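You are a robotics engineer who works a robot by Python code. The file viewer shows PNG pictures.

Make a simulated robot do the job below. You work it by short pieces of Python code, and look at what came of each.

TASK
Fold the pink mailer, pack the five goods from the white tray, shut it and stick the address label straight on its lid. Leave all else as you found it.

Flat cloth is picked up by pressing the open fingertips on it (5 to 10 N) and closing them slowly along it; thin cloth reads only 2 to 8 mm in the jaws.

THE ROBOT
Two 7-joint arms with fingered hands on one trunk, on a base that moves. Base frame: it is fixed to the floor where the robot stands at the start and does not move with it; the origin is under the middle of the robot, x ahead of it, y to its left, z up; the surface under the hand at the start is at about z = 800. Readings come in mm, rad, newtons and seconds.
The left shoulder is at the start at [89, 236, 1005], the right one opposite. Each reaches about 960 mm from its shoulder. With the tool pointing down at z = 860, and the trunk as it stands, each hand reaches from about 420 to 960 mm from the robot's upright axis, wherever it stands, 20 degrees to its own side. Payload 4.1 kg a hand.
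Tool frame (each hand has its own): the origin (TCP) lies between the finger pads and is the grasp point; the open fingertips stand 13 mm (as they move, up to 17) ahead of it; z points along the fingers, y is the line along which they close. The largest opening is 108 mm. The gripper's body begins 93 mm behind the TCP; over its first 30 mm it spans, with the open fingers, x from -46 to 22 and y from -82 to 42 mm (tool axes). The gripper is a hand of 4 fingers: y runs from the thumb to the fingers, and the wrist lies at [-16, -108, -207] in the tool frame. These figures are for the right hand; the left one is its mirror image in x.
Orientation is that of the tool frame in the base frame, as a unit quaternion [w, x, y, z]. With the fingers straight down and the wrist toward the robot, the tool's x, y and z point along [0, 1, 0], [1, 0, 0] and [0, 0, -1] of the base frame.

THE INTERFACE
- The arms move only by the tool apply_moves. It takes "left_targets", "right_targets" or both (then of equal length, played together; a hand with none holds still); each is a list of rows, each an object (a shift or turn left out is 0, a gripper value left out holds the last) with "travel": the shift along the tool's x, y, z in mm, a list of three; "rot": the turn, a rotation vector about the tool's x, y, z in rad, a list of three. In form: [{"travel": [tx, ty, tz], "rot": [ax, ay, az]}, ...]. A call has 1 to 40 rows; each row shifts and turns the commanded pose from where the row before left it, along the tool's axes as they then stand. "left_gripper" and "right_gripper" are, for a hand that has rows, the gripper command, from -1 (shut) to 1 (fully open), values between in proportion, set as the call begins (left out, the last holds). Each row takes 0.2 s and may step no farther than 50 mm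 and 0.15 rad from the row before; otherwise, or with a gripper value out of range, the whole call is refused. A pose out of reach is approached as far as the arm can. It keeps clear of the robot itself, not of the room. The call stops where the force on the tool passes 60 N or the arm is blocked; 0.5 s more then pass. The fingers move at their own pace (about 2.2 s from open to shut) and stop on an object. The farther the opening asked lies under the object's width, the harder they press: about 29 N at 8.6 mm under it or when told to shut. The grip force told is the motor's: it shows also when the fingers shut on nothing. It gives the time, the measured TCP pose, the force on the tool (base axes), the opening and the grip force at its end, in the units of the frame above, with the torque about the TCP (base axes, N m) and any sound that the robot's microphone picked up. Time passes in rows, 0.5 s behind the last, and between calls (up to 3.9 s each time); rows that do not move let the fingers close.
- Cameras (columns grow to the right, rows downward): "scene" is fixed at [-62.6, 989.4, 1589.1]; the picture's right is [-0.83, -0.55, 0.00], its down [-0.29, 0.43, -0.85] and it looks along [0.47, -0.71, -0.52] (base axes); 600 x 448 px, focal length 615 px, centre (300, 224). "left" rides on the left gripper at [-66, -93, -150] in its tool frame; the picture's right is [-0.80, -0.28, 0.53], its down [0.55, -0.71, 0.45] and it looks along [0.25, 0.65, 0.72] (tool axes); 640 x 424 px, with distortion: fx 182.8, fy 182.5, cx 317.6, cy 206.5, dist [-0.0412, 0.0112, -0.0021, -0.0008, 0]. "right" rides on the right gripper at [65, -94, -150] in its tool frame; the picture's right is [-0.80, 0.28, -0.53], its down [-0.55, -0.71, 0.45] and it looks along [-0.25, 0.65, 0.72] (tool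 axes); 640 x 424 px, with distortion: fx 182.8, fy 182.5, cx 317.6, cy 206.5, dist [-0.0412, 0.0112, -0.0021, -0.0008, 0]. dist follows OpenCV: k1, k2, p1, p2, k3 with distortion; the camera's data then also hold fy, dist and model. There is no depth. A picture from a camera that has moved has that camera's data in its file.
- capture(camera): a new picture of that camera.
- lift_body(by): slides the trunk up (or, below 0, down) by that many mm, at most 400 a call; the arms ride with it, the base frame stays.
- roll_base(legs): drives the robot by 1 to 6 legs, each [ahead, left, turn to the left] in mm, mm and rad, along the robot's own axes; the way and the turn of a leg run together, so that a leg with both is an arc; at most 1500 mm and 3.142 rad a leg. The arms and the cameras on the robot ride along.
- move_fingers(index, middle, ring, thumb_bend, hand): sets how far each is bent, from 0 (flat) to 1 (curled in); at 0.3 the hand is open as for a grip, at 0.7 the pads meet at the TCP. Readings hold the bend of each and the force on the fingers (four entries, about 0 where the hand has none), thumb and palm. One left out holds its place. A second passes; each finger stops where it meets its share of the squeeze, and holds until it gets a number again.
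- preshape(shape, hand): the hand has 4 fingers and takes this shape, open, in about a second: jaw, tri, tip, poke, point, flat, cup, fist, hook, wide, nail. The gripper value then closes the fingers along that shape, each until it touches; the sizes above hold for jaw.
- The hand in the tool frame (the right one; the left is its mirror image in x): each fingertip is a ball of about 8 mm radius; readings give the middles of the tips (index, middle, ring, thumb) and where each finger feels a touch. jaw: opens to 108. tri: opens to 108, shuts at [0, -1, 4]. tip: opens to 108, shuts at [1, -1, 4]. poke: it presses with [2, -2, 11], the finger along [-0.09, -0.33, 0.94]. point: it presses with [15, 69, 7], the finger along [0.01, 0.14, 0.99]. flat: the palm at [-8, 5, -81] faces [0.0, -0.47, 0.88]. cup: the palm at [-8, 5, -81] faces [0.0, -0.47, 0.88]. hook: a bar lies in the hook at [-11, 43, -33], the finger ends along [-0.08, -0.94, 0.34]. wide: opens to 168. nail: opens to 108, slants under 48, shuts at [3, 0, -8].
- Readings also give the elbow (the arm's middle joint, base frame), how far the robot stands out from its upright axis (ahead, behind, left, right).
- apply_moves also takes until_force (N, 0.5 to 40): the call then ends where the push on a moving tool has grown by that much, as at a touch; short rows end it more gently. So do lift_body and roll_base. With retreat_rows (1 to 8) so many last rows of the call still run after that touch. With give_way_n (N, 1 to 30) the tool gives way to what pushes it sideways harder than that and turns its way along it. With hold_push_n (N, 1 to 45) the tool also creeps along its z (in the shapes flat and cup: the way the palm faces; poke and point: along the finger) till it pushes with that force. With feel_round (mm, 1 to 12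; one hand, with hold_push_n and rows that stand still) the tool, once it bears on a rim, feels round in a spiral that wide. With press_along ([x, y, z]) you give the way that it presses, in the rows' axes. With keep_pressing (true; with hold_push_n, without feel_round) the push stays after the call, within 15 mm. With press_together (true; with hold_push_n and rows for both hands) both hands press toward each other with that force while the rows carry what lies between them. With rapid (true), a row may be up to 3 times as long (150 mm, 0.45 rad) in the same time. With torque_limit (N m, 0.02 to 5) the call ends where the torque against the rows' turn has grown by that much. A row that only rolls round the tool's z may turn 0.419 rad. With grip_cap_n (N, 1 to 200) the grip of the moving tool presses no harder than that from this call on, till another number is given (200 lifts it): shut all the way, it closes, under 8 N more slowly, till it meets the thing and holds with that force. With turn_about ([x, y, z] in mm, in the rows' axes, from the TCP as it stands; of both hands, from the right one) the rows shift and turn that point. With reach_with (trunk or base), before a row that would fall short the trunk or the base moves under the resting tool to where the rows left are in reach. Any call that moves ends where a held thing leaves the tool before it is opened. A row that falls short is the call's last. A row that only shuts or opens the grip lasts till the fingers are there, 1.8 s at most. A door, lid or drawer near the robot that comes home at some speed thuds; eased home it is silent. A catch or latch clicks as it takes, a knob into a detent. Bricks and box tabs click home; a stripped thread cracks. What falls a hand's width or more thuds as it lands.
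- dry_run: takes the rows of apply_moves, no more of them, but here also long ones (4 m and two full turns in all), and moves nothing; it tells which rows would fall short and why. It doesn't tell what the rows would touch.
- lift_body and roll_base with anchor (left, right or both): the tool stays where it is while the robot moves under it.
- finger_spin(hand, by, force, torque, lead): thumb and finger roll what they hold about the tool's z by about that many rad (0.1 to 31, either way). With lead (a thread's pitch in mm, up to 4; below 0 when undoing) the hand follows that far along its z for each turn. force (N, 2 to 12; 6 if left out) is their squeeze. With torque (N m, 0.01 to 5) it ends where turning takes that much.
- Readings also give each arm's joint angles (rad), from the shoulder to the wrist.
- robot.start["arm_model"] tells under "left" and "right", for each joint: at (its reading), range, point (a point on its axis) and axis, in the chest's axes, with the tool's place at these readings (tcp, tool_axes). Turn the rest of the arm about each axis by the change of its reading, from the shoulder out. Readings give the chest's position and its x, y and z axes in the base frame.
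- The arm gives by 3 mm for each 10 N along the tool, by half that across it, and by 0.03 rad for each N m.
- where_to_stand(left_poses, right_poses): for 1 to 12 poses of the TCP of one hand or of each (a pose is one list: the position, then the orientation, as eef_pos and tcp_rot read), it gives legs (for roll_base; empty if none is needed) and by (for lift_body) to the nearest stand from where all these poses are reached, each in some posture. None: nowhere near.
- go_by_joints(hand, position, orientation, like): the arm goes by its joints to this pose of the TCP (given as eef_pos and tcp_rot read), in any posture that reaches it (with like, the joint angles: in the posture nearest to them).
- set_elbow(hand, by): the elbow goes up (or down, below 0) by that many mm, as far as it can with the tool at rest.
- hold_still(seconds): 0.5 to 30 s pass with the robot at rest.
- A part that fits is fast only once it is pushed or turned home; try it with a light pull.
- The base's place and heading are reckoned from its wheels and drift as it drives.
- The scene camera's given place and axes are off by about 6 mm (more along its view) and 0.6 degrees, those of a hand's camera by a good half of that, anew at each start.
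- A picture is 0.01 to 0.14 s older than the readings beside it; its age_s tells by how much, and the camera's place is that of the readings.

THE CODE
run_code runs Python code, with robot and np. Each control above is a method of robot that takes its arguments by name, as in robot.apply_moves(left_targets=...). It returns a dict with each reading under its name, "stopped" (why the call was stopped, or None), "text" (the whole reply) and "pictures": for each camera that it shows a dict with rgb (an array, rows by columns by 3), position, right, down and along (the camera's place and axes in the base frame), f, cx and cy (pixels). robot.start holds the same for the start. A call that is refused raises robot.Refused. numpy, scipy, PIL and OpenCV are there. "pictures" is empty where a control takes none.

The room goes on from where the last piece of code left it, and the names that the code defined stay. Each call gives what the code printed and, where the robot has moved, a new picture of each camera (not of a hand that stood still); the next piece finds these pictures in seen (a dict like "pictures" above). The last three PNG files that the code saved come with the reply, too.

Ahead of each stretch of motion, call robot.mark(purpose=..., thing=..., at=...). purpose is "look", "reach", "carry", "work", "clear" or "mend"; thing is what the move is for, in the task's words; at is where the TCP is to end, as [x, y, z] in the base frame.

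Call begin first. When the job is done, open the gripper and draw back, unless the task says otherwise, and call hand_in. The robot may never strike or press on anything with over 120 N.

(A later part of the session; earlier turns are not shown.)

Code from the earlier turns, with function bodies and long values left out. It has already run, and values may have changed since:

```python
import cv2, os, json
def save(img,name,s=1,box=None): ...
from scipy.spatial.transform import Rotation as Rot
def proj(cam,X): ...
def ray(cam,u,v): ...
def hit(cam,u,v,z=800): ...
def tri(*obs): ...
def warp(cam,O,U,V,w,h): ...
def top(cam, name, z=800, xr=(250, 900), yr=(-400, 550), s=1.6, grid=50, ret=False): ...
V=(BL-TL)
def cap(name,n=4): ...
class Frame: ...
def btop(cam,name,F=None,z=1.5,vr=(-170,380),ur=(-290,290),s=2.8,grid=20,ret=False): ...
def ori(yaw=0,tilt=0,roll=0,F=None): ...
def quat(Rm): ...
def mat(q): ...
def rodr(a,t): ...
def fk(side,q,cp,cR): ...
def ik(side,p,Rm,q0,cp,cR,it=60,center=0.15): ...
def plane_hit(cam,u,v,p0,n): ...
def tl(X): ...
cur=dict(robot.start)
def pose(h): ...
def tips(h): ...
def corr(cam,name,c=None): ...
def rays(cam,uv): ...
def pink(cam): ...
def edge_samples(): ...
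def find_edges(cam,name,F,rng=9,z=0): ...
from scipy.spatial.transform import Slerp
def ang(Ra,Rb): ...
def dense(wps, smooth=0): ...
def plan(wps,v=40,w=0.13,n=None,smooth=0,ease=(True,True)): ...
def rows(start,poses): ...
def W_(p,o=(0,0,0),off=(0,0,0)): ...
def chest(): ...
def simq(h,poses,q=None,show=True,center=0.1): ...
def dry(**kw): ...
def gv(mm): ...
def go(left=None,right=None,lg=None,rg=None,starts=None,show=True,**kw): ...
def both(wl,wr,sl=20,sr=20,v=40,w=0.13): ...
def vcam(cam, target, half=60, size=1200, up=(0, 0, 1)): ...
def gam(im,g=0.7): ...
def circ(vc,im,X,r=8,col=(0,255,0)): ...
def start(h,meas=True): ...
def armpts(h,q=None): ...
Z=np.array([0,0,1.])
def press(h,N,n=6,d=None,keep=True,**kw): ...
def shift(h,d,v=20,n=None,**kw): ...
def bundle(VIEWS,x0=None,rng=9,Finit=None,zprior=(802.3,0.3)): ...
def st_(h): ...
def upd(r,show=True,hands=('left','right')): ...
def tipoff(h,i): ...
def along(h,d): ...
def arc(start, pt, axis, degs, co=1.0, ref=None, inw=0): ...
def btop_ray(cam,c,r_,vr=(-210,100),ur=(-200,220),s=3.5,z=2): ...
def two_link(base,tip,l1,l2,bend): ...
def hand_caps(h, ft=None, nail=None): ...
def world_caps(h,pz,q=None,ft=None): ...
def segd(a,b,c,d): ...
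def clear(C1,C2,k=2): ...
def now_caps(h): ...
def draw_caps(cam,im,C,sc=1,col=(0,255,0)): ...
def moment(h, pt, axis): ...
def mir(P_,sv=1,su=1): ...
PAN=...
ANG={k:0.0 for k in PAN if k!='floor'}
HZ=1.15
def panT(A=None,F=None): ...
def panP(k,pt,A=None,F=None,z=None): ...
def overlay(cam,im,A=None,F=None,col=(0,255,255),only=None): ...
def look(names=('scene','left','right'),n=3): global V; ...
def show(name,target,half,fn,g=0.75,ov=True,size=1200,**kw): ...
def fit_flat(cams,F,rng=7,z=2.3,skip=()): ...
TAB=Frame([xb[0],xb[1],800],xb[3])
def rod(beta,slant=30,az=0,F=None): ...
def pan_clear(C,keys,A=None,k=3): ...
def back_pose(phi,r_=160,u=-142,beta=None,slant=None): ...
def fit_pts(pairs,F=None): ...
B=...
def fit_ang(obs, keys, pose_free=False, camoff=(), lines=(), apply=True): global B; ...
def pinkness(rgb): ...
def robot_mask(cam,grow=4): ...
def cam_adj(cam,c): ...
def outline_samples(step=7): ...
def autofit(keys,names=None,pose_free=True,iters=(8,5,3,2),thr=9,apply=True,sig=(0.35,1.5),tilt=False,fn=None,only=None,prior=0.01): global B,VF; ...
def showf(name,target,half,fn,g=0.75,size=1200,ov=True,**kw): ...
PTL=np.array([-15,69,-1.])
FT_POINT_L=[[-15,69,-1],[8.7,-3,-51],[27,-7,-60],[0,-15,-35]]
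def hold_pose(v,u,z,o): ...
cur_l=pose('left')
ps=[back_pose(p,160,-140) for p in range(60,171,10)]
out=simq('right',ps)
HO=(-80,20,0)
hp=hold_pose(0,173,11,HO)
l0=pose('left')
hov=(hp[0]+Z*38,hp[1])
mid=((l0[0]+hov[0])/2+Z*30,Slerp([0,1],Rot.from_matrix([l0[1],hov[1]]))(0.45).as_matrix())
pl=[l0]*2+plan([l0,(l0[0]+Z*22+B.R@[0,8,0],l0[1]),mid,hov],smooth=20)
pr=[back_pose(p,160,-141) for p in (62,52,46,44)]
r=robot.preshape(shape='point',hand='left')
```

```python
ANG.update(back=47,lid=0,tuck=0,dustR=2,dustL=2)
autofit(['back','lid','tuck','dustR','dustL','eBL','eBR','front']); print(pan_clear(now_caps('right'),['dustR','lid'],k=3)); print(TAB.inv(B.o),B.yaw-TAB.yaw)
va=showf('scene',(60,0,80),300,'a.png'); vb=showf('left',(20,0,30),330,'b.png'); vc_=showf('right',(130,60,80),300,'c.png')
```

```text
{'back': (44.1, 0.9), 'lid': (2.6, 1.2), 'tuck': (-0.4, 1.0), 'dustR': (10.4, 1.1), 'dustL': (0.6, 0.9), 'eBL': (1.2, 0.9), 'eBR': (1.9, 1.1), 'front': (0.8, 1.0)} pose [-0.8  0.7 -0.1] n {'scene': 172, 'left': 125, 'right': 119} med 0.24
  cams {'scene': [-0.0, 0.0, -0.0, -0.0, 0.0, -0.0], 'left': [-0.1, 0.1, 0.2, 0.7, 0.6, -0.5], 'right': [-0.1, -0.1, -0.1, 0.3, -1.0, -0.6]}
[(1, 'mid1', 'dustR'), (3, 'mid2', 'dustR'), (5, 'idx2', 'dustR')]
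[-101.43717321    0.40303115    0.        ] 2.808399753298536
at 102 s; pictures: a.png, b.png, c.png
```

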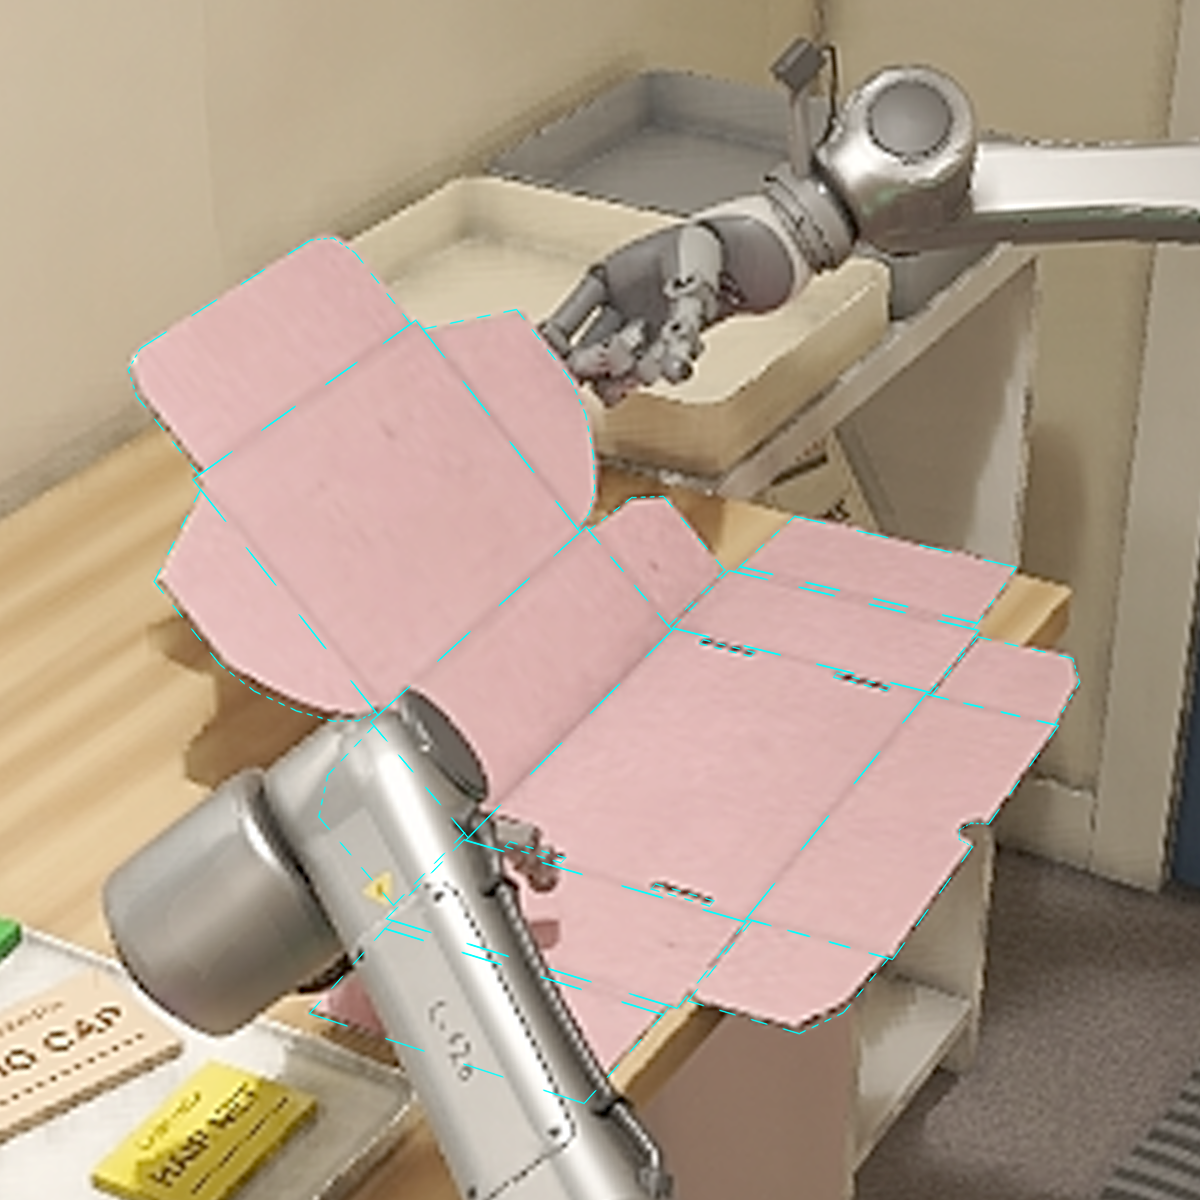

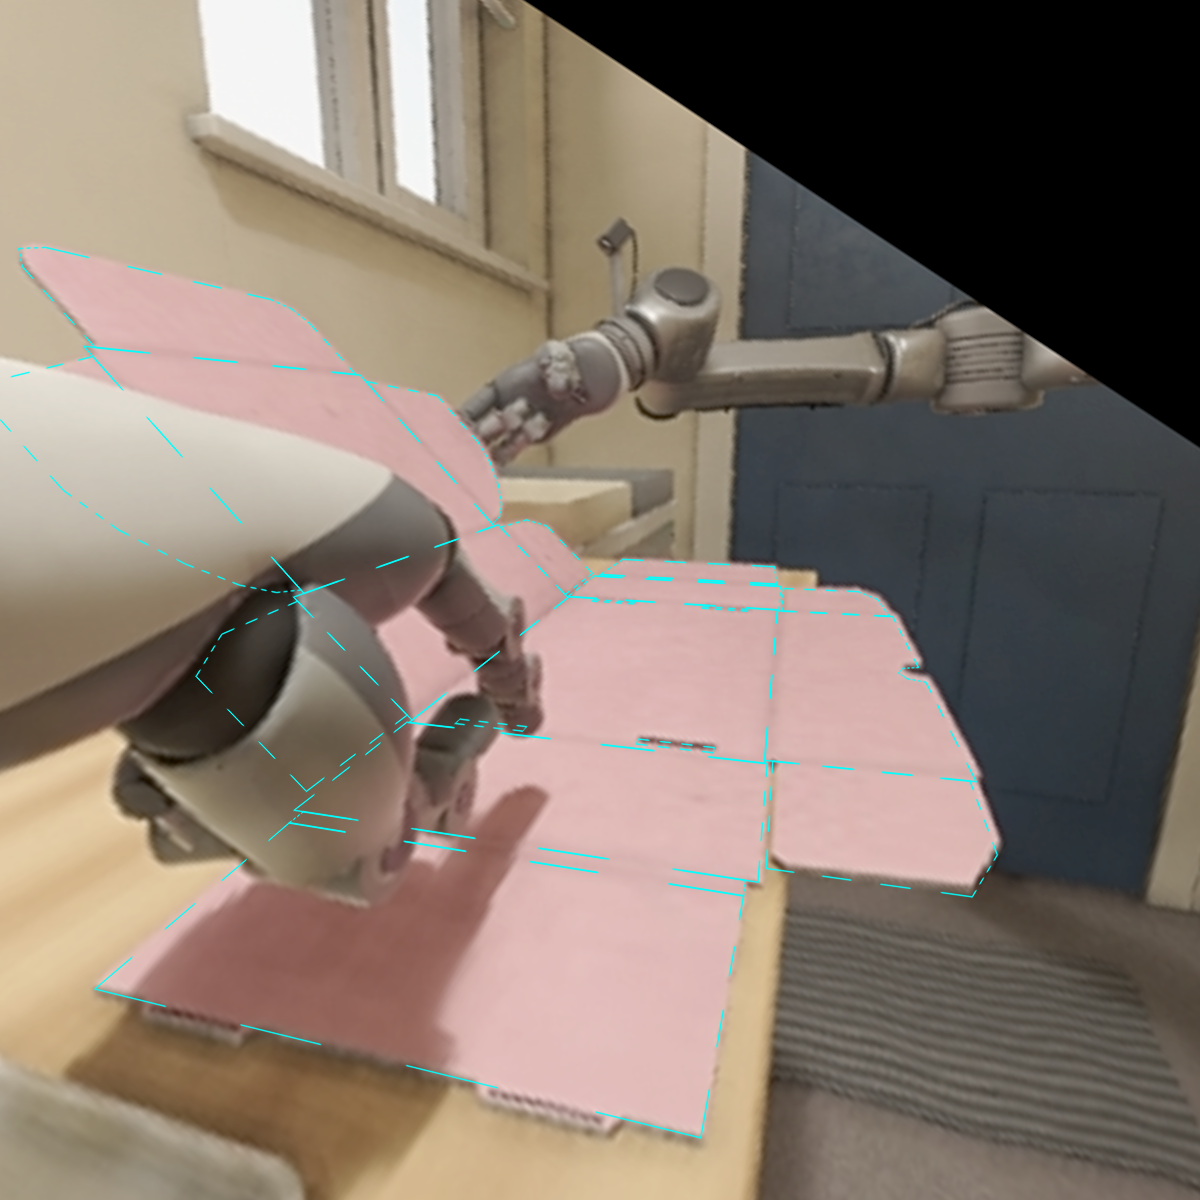

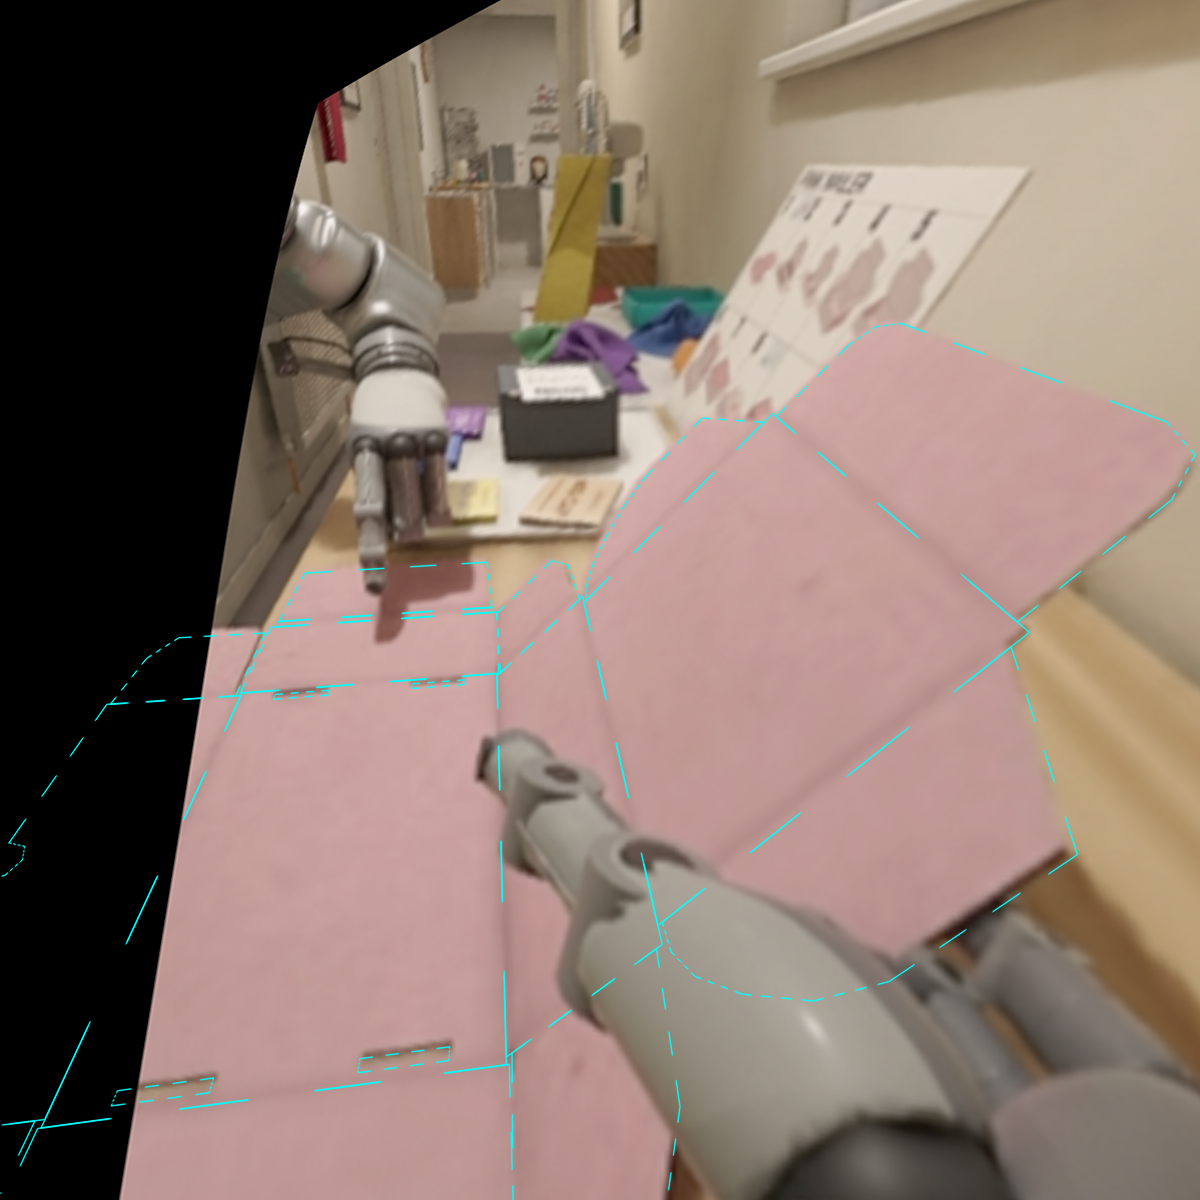

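```python
PTL=tipoff('left',0); FT_POINT_L=np.array(cur['left_fingertips'])
hp=hold_pose(0,173,12.5,HO)
robot.mark(purpose='work',thing='pink mailer',at=[float(a) for a in hp[0]])
l0=pose('left'); r=go(left=plan([l0,hp],n=2),show=False); r=press('left',22,n=6)
print(cur['left_fingertips'])
def meas(keys,guess=None,n=3,**kw):
    if guess: ANG.update(guess)
    look(n=n); o=autofit(keys,**kw); print('  box at TAB',np.round(TAB.inv(B.o),1),round(B.yaw-TAB.yaw,1)); return o
BK=['back','lid','tuck','dustR','dustL']
robot.mark(purpose='work',thing='pink mailer',at=[float(a) for a in back_pose(110,160,-141)[0]])
r=go(right=[back_pose(p,160,-141) for p in (49,58,69,80,91,101,108,110,110,110)])
meas(BK,dict(back=97,lid=13,dustR=18))
print(pan_clear(now_caps('right'),['dustR','lid'],k=3))
va=showf('scene',(60,0,80),300,'a.png'); vb=showf('left',(20,0,90),330,'b.png'); vc_=showf('right',(30,0,80),300,'c.png')
```

```text
t 105.1 stopped: None | 
  left box [  4.2 241.  -21.4] F [-0.8  5.8 22.1] w 0.0 g 0.1 ff [12.2, 0.1, 0.0, 0.1, 10.2, 0.0]
  tips [[1.4, 173.8, 7.2], [-2.9, 217.6, 21.3]] touch [[-15.4, 70.1, 2.6], None, None, [-7.0, 8.4, -22.9]] [[0.5, 173.4, 2.5], [-2.8, 240.6, 3.0]] mean [-0.42  5.08 13.69]
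   left rows 6 meas-aim [ 0.1  0.2 -8.1] deg 1.98
[[-14.5, 71.6, -1.8], [10.5, -7.5, -61.7], [27.0, -11.4, -68.9], [-11.1, 36.2, -31.4]]
t 107.6 stopped: None | 
  right box [ -26.8 -144.2  155.9] F [-0.1  0.4  0.2] w 100.8 g 0.0 ff [0.9, 0.0, 0.0, 0.1, 0.0, 0.0]
  tips [[37.0, -142.9, 154.2], [-88.3, -143.1, 148.8]] touch [[-0.9, 58.5, 3.7], None, None, None] [[31.7, -141.1, 153.6]] mean [ 0.56 -0.29 -0.13]
   right rows 10 meas-aim [1.3 0.2 0.4] deg 0.6
{'back': (99.7, 0.7), 'lid': (10.1, 1.1), 'tuck': (-14.0, 1.4), 'dustR': (17.4, 0.9), 'dustL': (4.3, 0.7)} pose [ 0.7  2.6 -0.1] n {'scene': 141, 'left': 108, 'right': 132} med 0.31
  cams {'scene': [-0.1, -0.0, 0.1, -0.0, 0.0, 0.1], 'left': [-0.4, 0.2, 0.2, 0.5, -0.1, -0.6], 'right': [0.1, 0.3, -0.0, 0.7, -0.2, 0.3]}
  box at TAB [-100.8    3.     0. ] 2.7
[(6, 'idx3', 'dustR'), (6, 'mid1', 'dustR'), (8, 'mid2', 'dustR')]
at 112 s; pictures: scene, right, left, a.png, b.png, c.png
```

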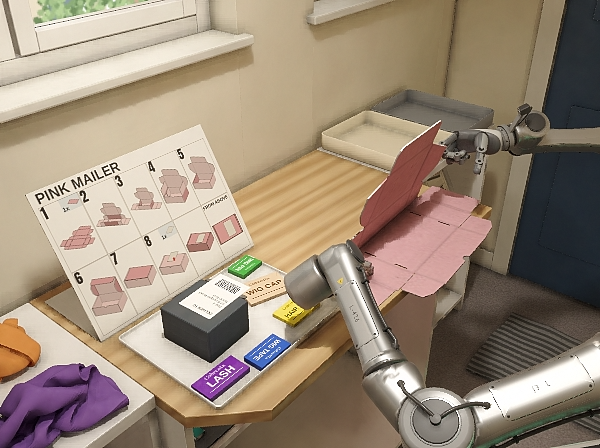

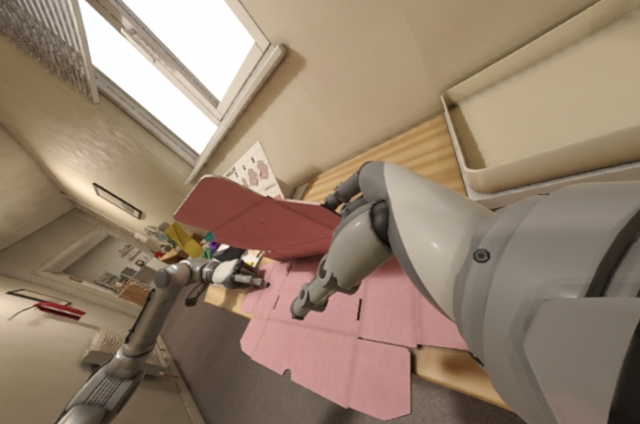

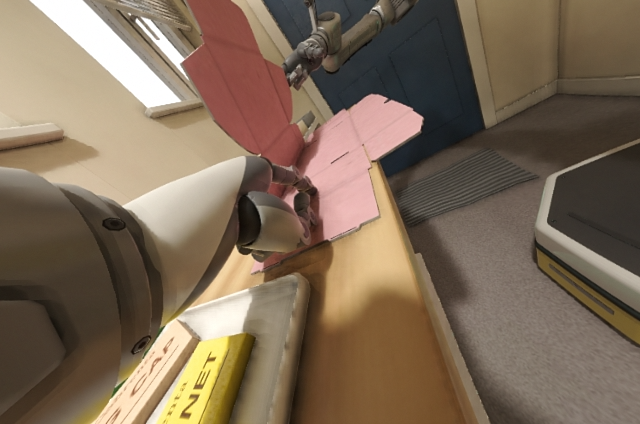

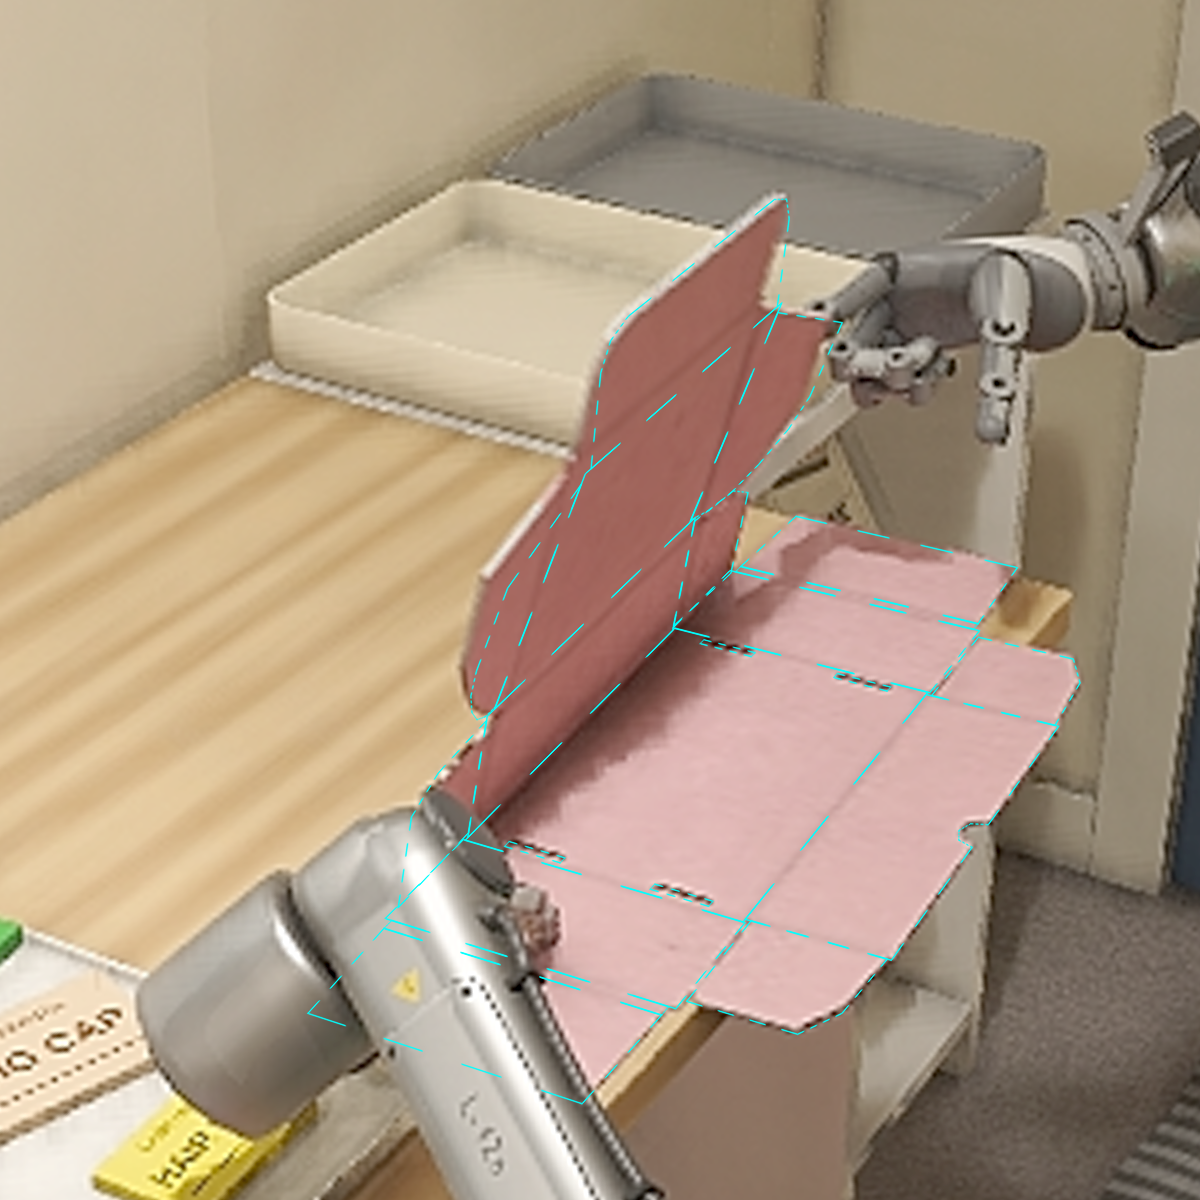

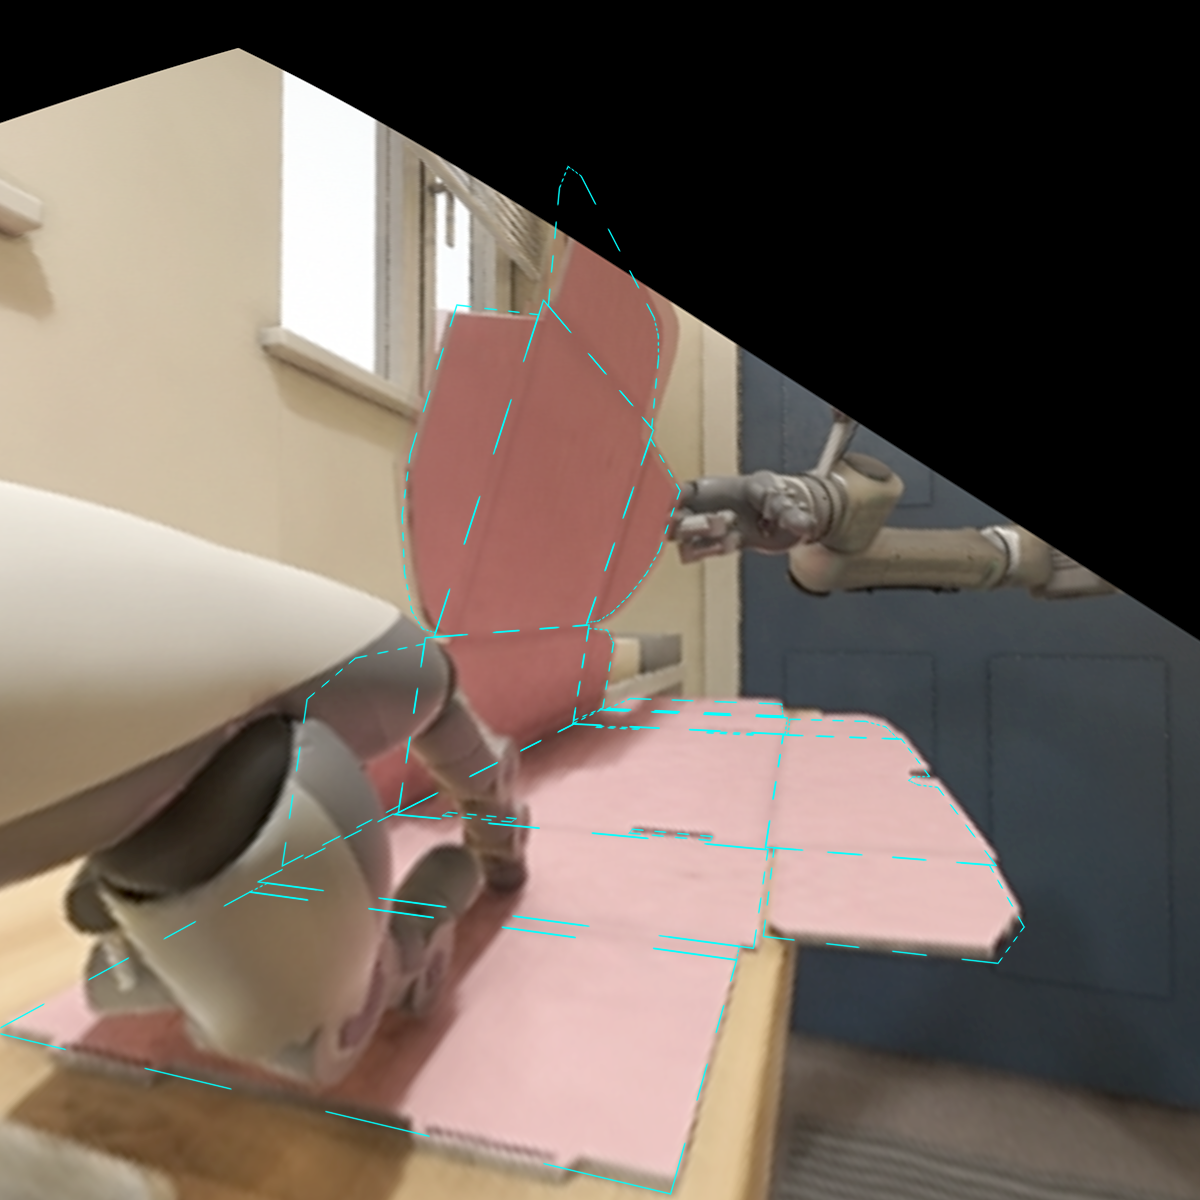

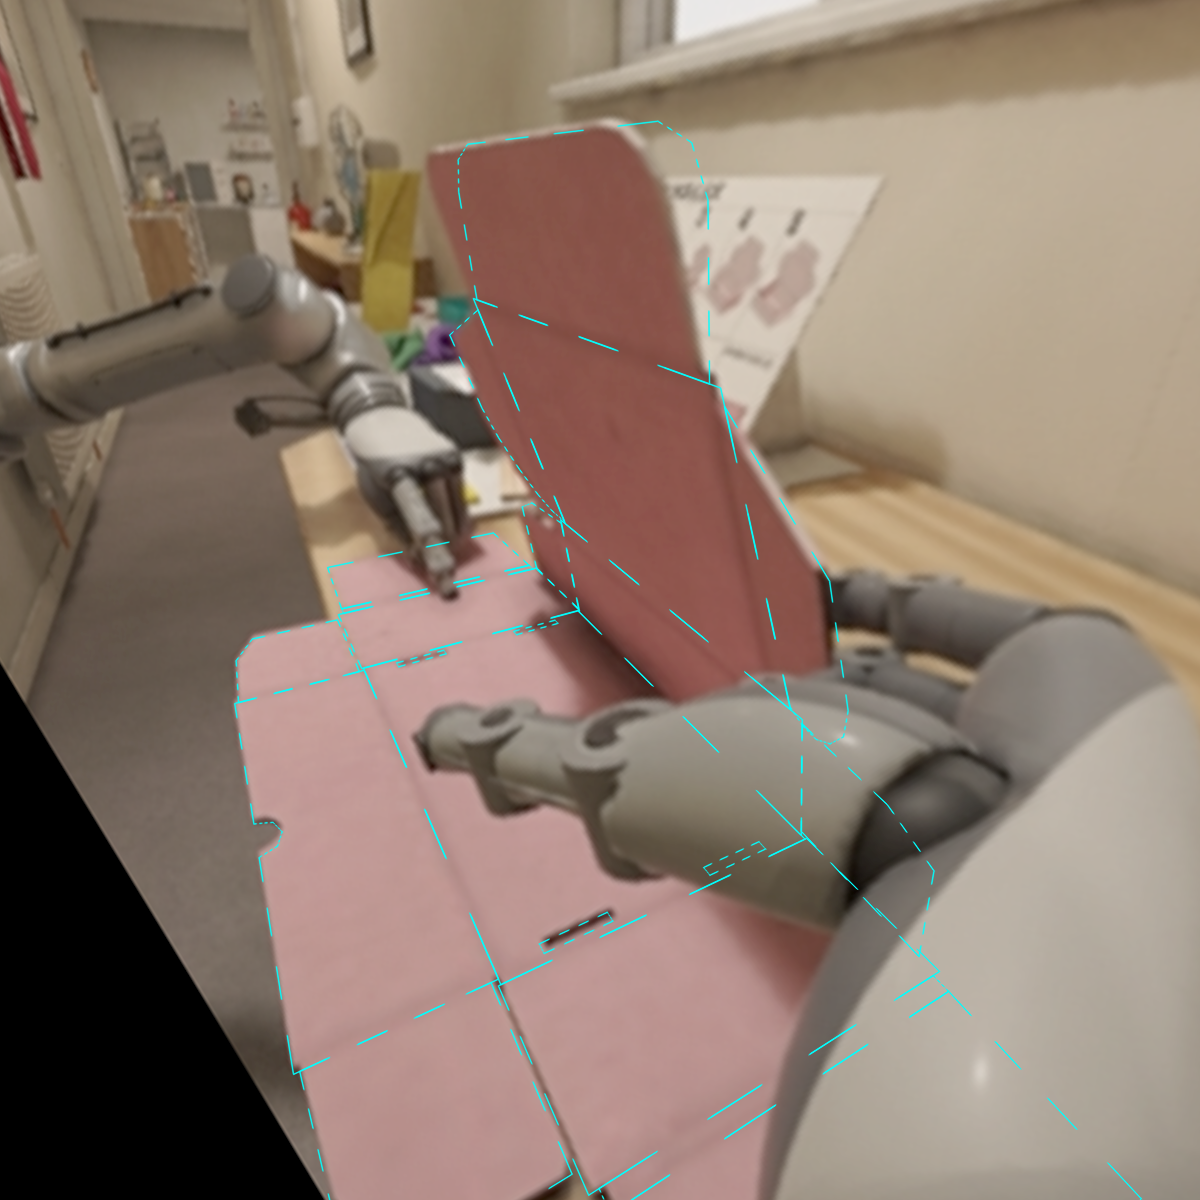

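```python
DENSE={k:np.vstack([np.linspace(a,b,5,endpoint=False) for a,b in zip(np.array(v[3],float),np.roll(np.array(v[3],float),-1,0))]) for k,v in PAN.items()}
def sil(cam,T,s=2):
    H,W=cam['rgb'].shape[:2]; um=np.zeros((H*s,W*s),np.uint8)
    for k,P_ in DENSE.items():
        X=np.c_[P_,np.full(len(P_),HZ)]@T[k][0].T+T[k][1]; dd=X-cam['position']; ok=(dd@cam['along'])/np.linalg.norm(dd,axis=1)>0.2
        if ok.sum()>2: cv2.fillPoly(um,[(np.clip(proj(cam,X[ok])*s+(s-1)/2,-4000,4000)*8).astype(np.int32)],1,cv2.LINE_8,3)
    return um
def coarse(keys,pose=False,step=8,names=None,thr=9,tilt=False):
    global B
    names=names or list(V); Wt={}
    for n in names:
        P=cv2.GaussianBlur(pinkness(V[n]['rgb']),(0,0),0.6); w=np.where((P>thr)&(P<45),1.0,-1.0)*(1-robot_mask(V[n],2)); 
        d=np.linalg.norm(B.o-V[n]['position'])/V[n]['f']; Wt[n]=w*min(d,2.0)**2
    def un(x):
        A=dict(ANG); A.update(zip(keys,x)); F=B
        if pose: F=Frame(B.P(x[len(keys)],x[len(keys)+1],0),B.yaw+x[len(keys)+2]*0.4)
        return A,F
    def f(x):
        T=panT(*un(x)); return -sum((sil(V[n],T,1)*Wt[n]).sum() for n in names)
    x=np.r_[[ANG[k] for k in keys],np.zeros(3*pose)]; fx=f(x); n=len(x)
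    D=[np.eye(n)[i] for i in range(n)]
    for i,k in enumerate(keys):
        if PAN[k][0] in keys: d=np.zeros(n); d[i]=1.5; d[keys.index(PAN[k][0])]=-1; D.append(d)
    while step>0.4:
        imp=False
        for d in D:
            for sg in(1,-1):
                while True:
                    y=x+sg*step*d; fy=f(y)
                    if fy<fx-1: x,fx,imp=y,fy,True
                    else: break
        if not imp: step/=2
    A,F=un(x); ANG.update({k:float(v) for k,v in A.items()}); B=F; print('coarse',np.round(x,1))
ANG.update(back=100,lid=12,tuck=0,dustL=0,dustR=15)
coarse(['back','lid','dustR'])
autofit(['back','lid','tuck','dustR','dustL','front','outR','outL'],tilt=True,iters=(4,3,2),apply=False);
autofit(['back','lid','dustR','front'],iters=(4,3,2));
va=showf('scene',(60,0,80),300,'a.png'); vb=showf('left',(20,0,90),330,'b.png'); vc_=showf('right',(30,0,80),300,'c.png')
```

```text
coarse [107.   -0.5  16. ]
{'back': (100.3, 1.0), 'lid': (10.2, 1.3), 'tuck': (-2.0, 1.1), 'dustR': (18.8, 0.8), 'dustL': (4.3, 0.8), 'front': (2.6, 1.5), 'outR': (0.3, 0.4), 'outL': (1.1, 0.5)} pose [-0.4 -1.4 -0.   2.6 -0.8  0.5] n {'scene': 99, 'left': 126, 'right': 154} med 0.32
  cams {'scene': [0.1, 0.0, -0.0, 0.0, -0.1, 0.0], 'left': [-0.0, -0.0, 0.3, 0.6, -0.1, -0.3], 'right': [-0.0, 0.2, 0.1, 0.1, -0.2, 0.5]}
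{'back': (103.7, 0.7), 'lid': (4.6, 0.9), 'dustR': (16.9, 0.9), 'front': (1.4, 0.9)} pose [-0.4 -2.1  0.1] n {'scene': 97, 'left': 116, 'right': 148} med 0.37
  cams {'scene': [-0.1, -0.0, 0.0, -0.0, 0.0, 0.0], 'left': [-0.2, 0.4, 0.4, 0.4, 0.3, -1.0], 'right': [-0.0, 0.2, -0.1, 1.5, -0.0, 0.2]}
at 112 s; pictures: a.png, b.png, c.png
```

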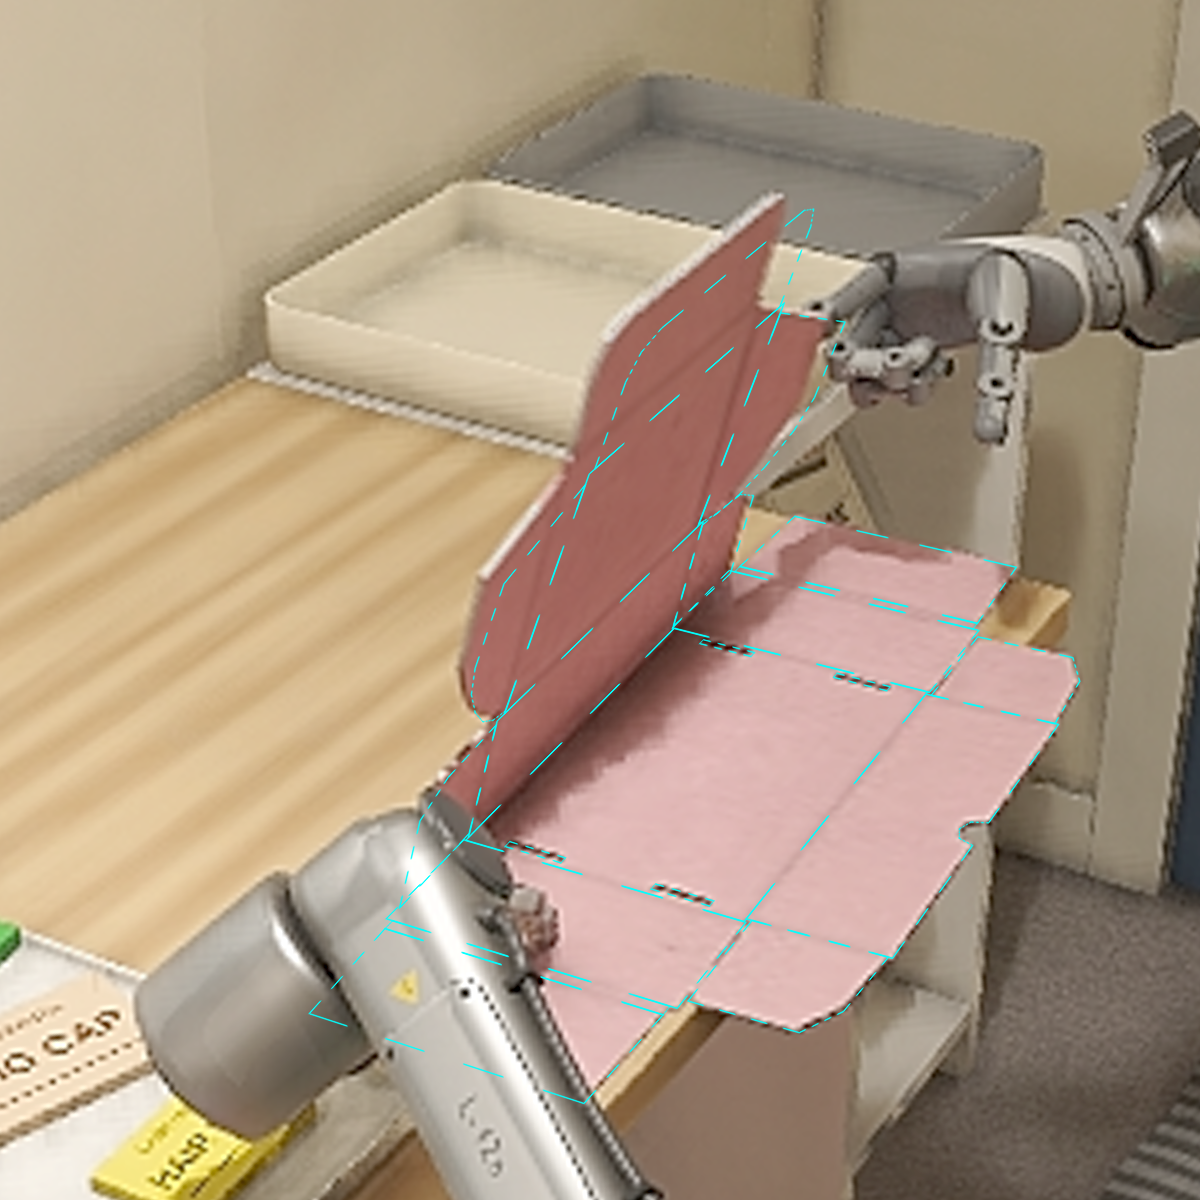

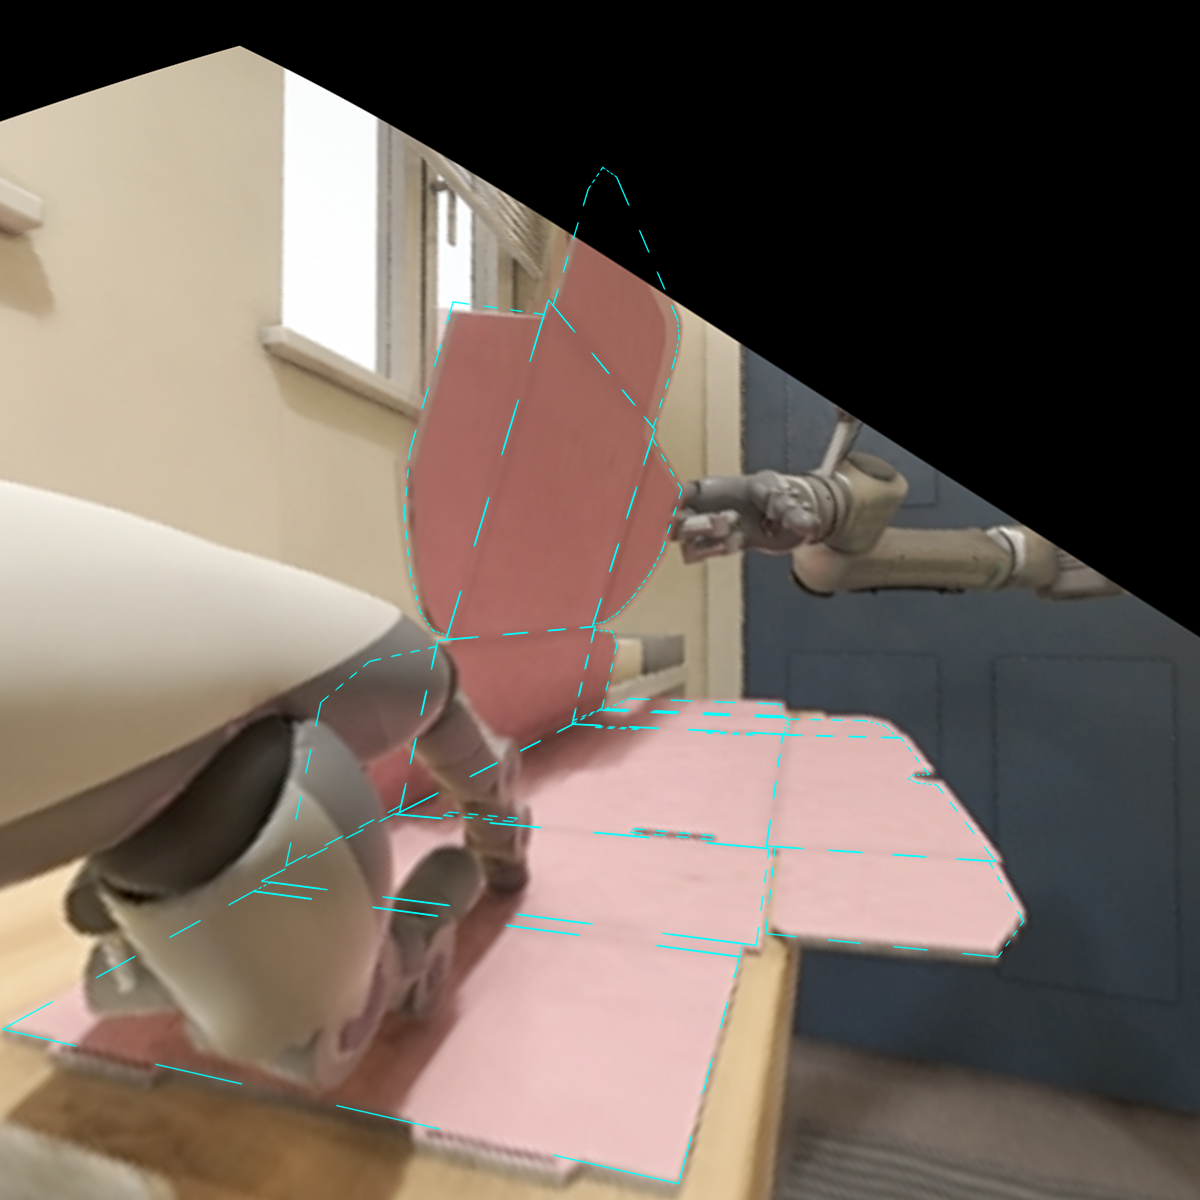

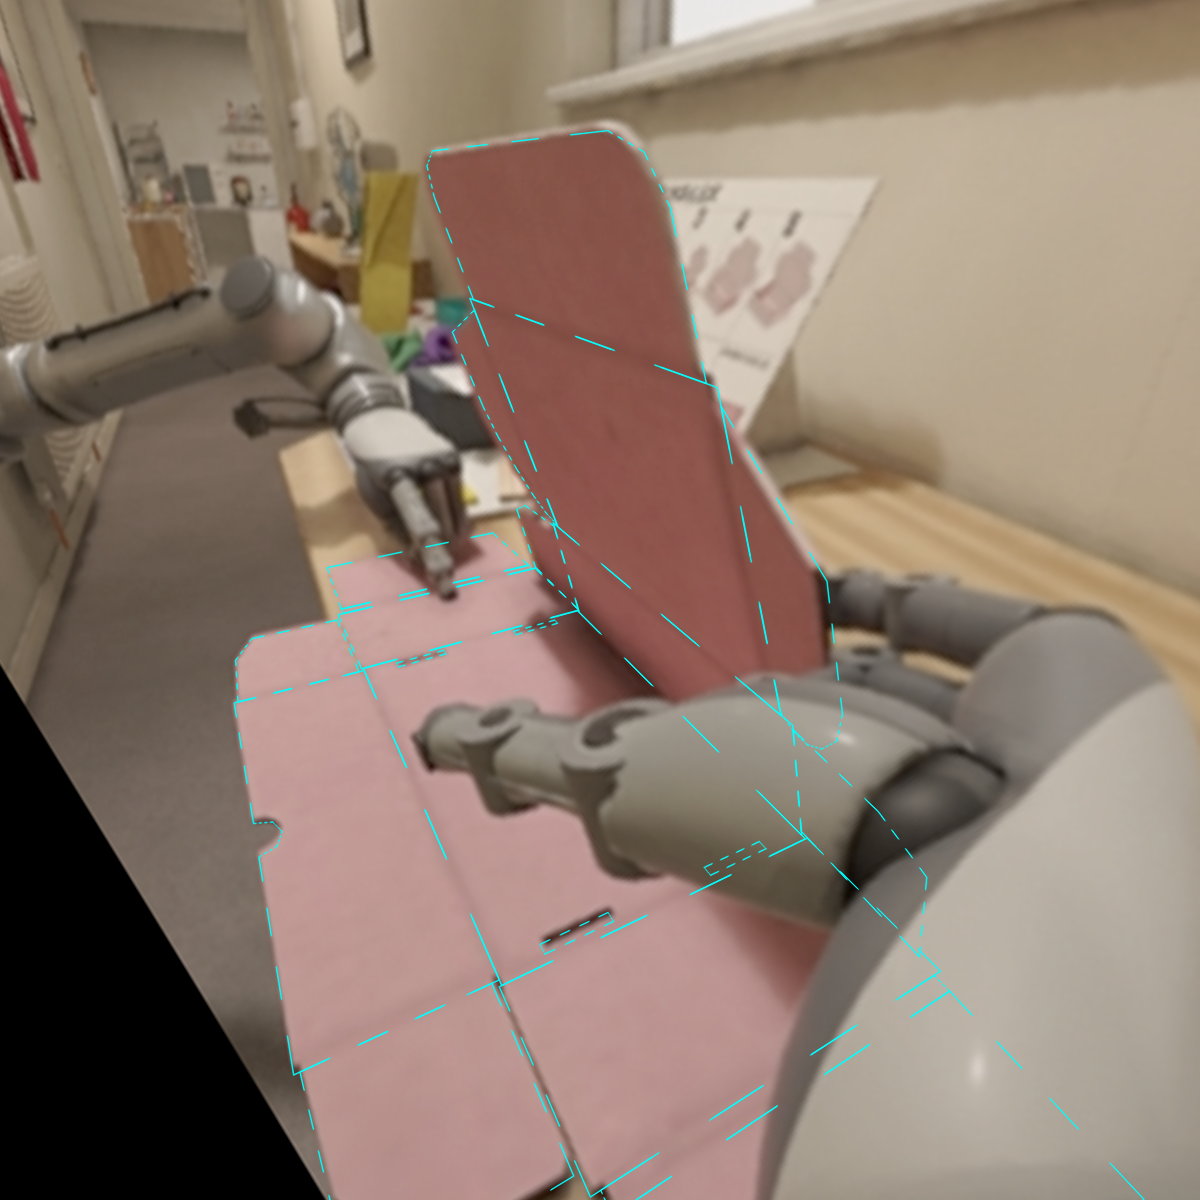

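```python
Vold=V; look(n=3)
for n in V: print(n,np.abs(V[n]['rgb'].astype(float)-Vold[n]['rgb']).mean())
ANG.update(back=100,lid=8,tuck=0,dustL=2,dustR=17)
autofit(['back','lid','tuck','dustR','dustL','front'],iters=(6,4,3,2),names=['scene'],apply=False);
autofit(['back','lid','tuck','dustR','dustL','front'],iters=(6,4,3,2),names=['left'],apply=False);
autofit(['back','lid','tuck','dustR','dustL','front'],iters=(6,4,3,2),names=['right'],apply=False);
autofit(['back','lid','tuck','dustR','dustL','front'],iters=(6,4,3,2));
va=showf('scene',(60,0,80),300,'a.png')
print(cur['text'])
```

```text
scene 1.83234623015873
left 3.9618415880503144
right 0.8297010121855346
{'back': (101.9, 1.3), 'lid': (6.7, 1.8), 'tuck': (1.6, 1.2), 'dustR': (19.3, 1.5), 'dustL': (1.5, 1.0), 'front': (-1.0, 1.3)} pose [ 2.2 -4.3  0.1] n {'scene': 175} med 0.22
  cams {'scene': [-0.0, -0.0, 0.0, -0.0, -0.0, -0.0]}
{'back': (100.4, 1.3), 'lid': (8.7, 1.7), 'tuck': (-1.1, 1.5), 'dustR': (18.5, 1.6), 'dustL': (2.7, 1.0), 'front': (7.1, 1.0)} pose [-0.4 -1.9 -0.2] n {'left': 139} med 0.26
  cams {'left': [-0.5, 0.2, 0.3, -0.3, -0.4, -0.2]}
{'back': (103.0, 1.6), 'lid': (5.5, 2.3), 'tuck': (-0.7, 1.5), 'dustR': (16.9, 1.2), 'dustL': (2.0, 1.6), 'front': (4.8, 1.7)} pose [-1.4  1.1 -0.1] n {'right': 145} med 0.31
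  cams {'right': [-0.1, 0.1, 0.0, 0.7, 0.7, 0.5]}
{'back': (101.7, 0.7), 'lid': (7.1, 1.0), 'tuck': (0.3, 0.7), 'dustR': (17.9, 0.8), 'dustL': (2.8, 0.6), 'front': (4.3, 0.7)} pose [-0.8  0.5 -0.2] n {'scene': 170, 'left': 132, 'right': 146} med 0.32
  cams {'scene': [-0.1, -0.0, 0.0, -0.0, -0.0, 0.1], 'left': [-0.4, 0.1, 0.5, 0.9, 0.8, -0.3], 'right': [-0.1, 0.2, 0.0, 1.1, 0.4, 0.3]}
time: 107.6
left_eef_pos: [405.3, 73.1, 781.8]
left_tcp_rot: [0.193, 0.979, 0.059, 0.011]
left_contact_force: [-2.3, 0.6, 23.3]
left_mean force: [-1.45, 0.92, 23.0]
left_still pressing with: 22
left_torque: [-1.19, 0.15, 0.03]
left_gripper_width: 0.0
left_gripper_force: 0.0
left_shape: point
left_bend: [0.27, 1.0, 1.0, 0.97]
left_finger forces: [18.0, 0.0, 0.0, 0.1, 6.0, 0.1]
left_fingertips: [[-14.6, 68.1, -0.1], [10.5, -7.5, -61.7], [27.0, -11.4, -68.9], [-10.9, 33.0, -28.8]]
left_touch: [[-15.0, 67.7, 4.0], -, -, [-6.7, 5.5, -23.6]]
left_joint angles: [0.841, 0.986, -0.585, 1.682, 2.002, -1.091, -0.833]
left_elbow: [93.0, 403.7, 889.3]
right_eef_pos: [353.1, -307.3, 955.9]
right_tcp_rot: [-0.418, 0.58, 0.544, 0.439]
right_contact_force: [-0.1, 0.4, 0.2]
right_mean force: [0.54, -0.32, -0.13]
right_torque: [0.0, 0.02, 0.0]
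right_gripper_width: 100.8
right_gripper_force: 0.0
right_shape: nail
right_bend: [0.29, 0.93, 0.95, 0.31]
right_finger forces: [0.9, 0.0, 0.0, 0.1, 0.0, 0.0]
right_fingertips: [[-0.8, 63.8, 1.8], [-8.7, -3.4, -50.9], [-27.4, -7.3, -60.2], [-7.1, -61.5, 2.8]]
right_touch: [[-0.9, 58.5, 3.7], -, -, -]
right_joint angles: [0.63, 1.367, -0.648, 1.885, -0.813, 0.332, -2.639]
right_elbow: [-38.7, -693.5, 953.6]
right joints allow a turn about the tool's z of: [6.283, -0.349]
trunk travel left (down, up): [-501.0, 439.0]
robot x, y, heading: [-247.8, -99.7, -0.019]
stands out: [699.0, 289.0, 594.0, 669.0]
chest position: [-247.0, -99.4, 993.4]
chest axes: [[0.9999, -0.0172, -0.0014], [0.0172, 0.9999, 0.0009], [0.0014, -0.0009, 1.0]]
at 117 s; pictures: a.png
```

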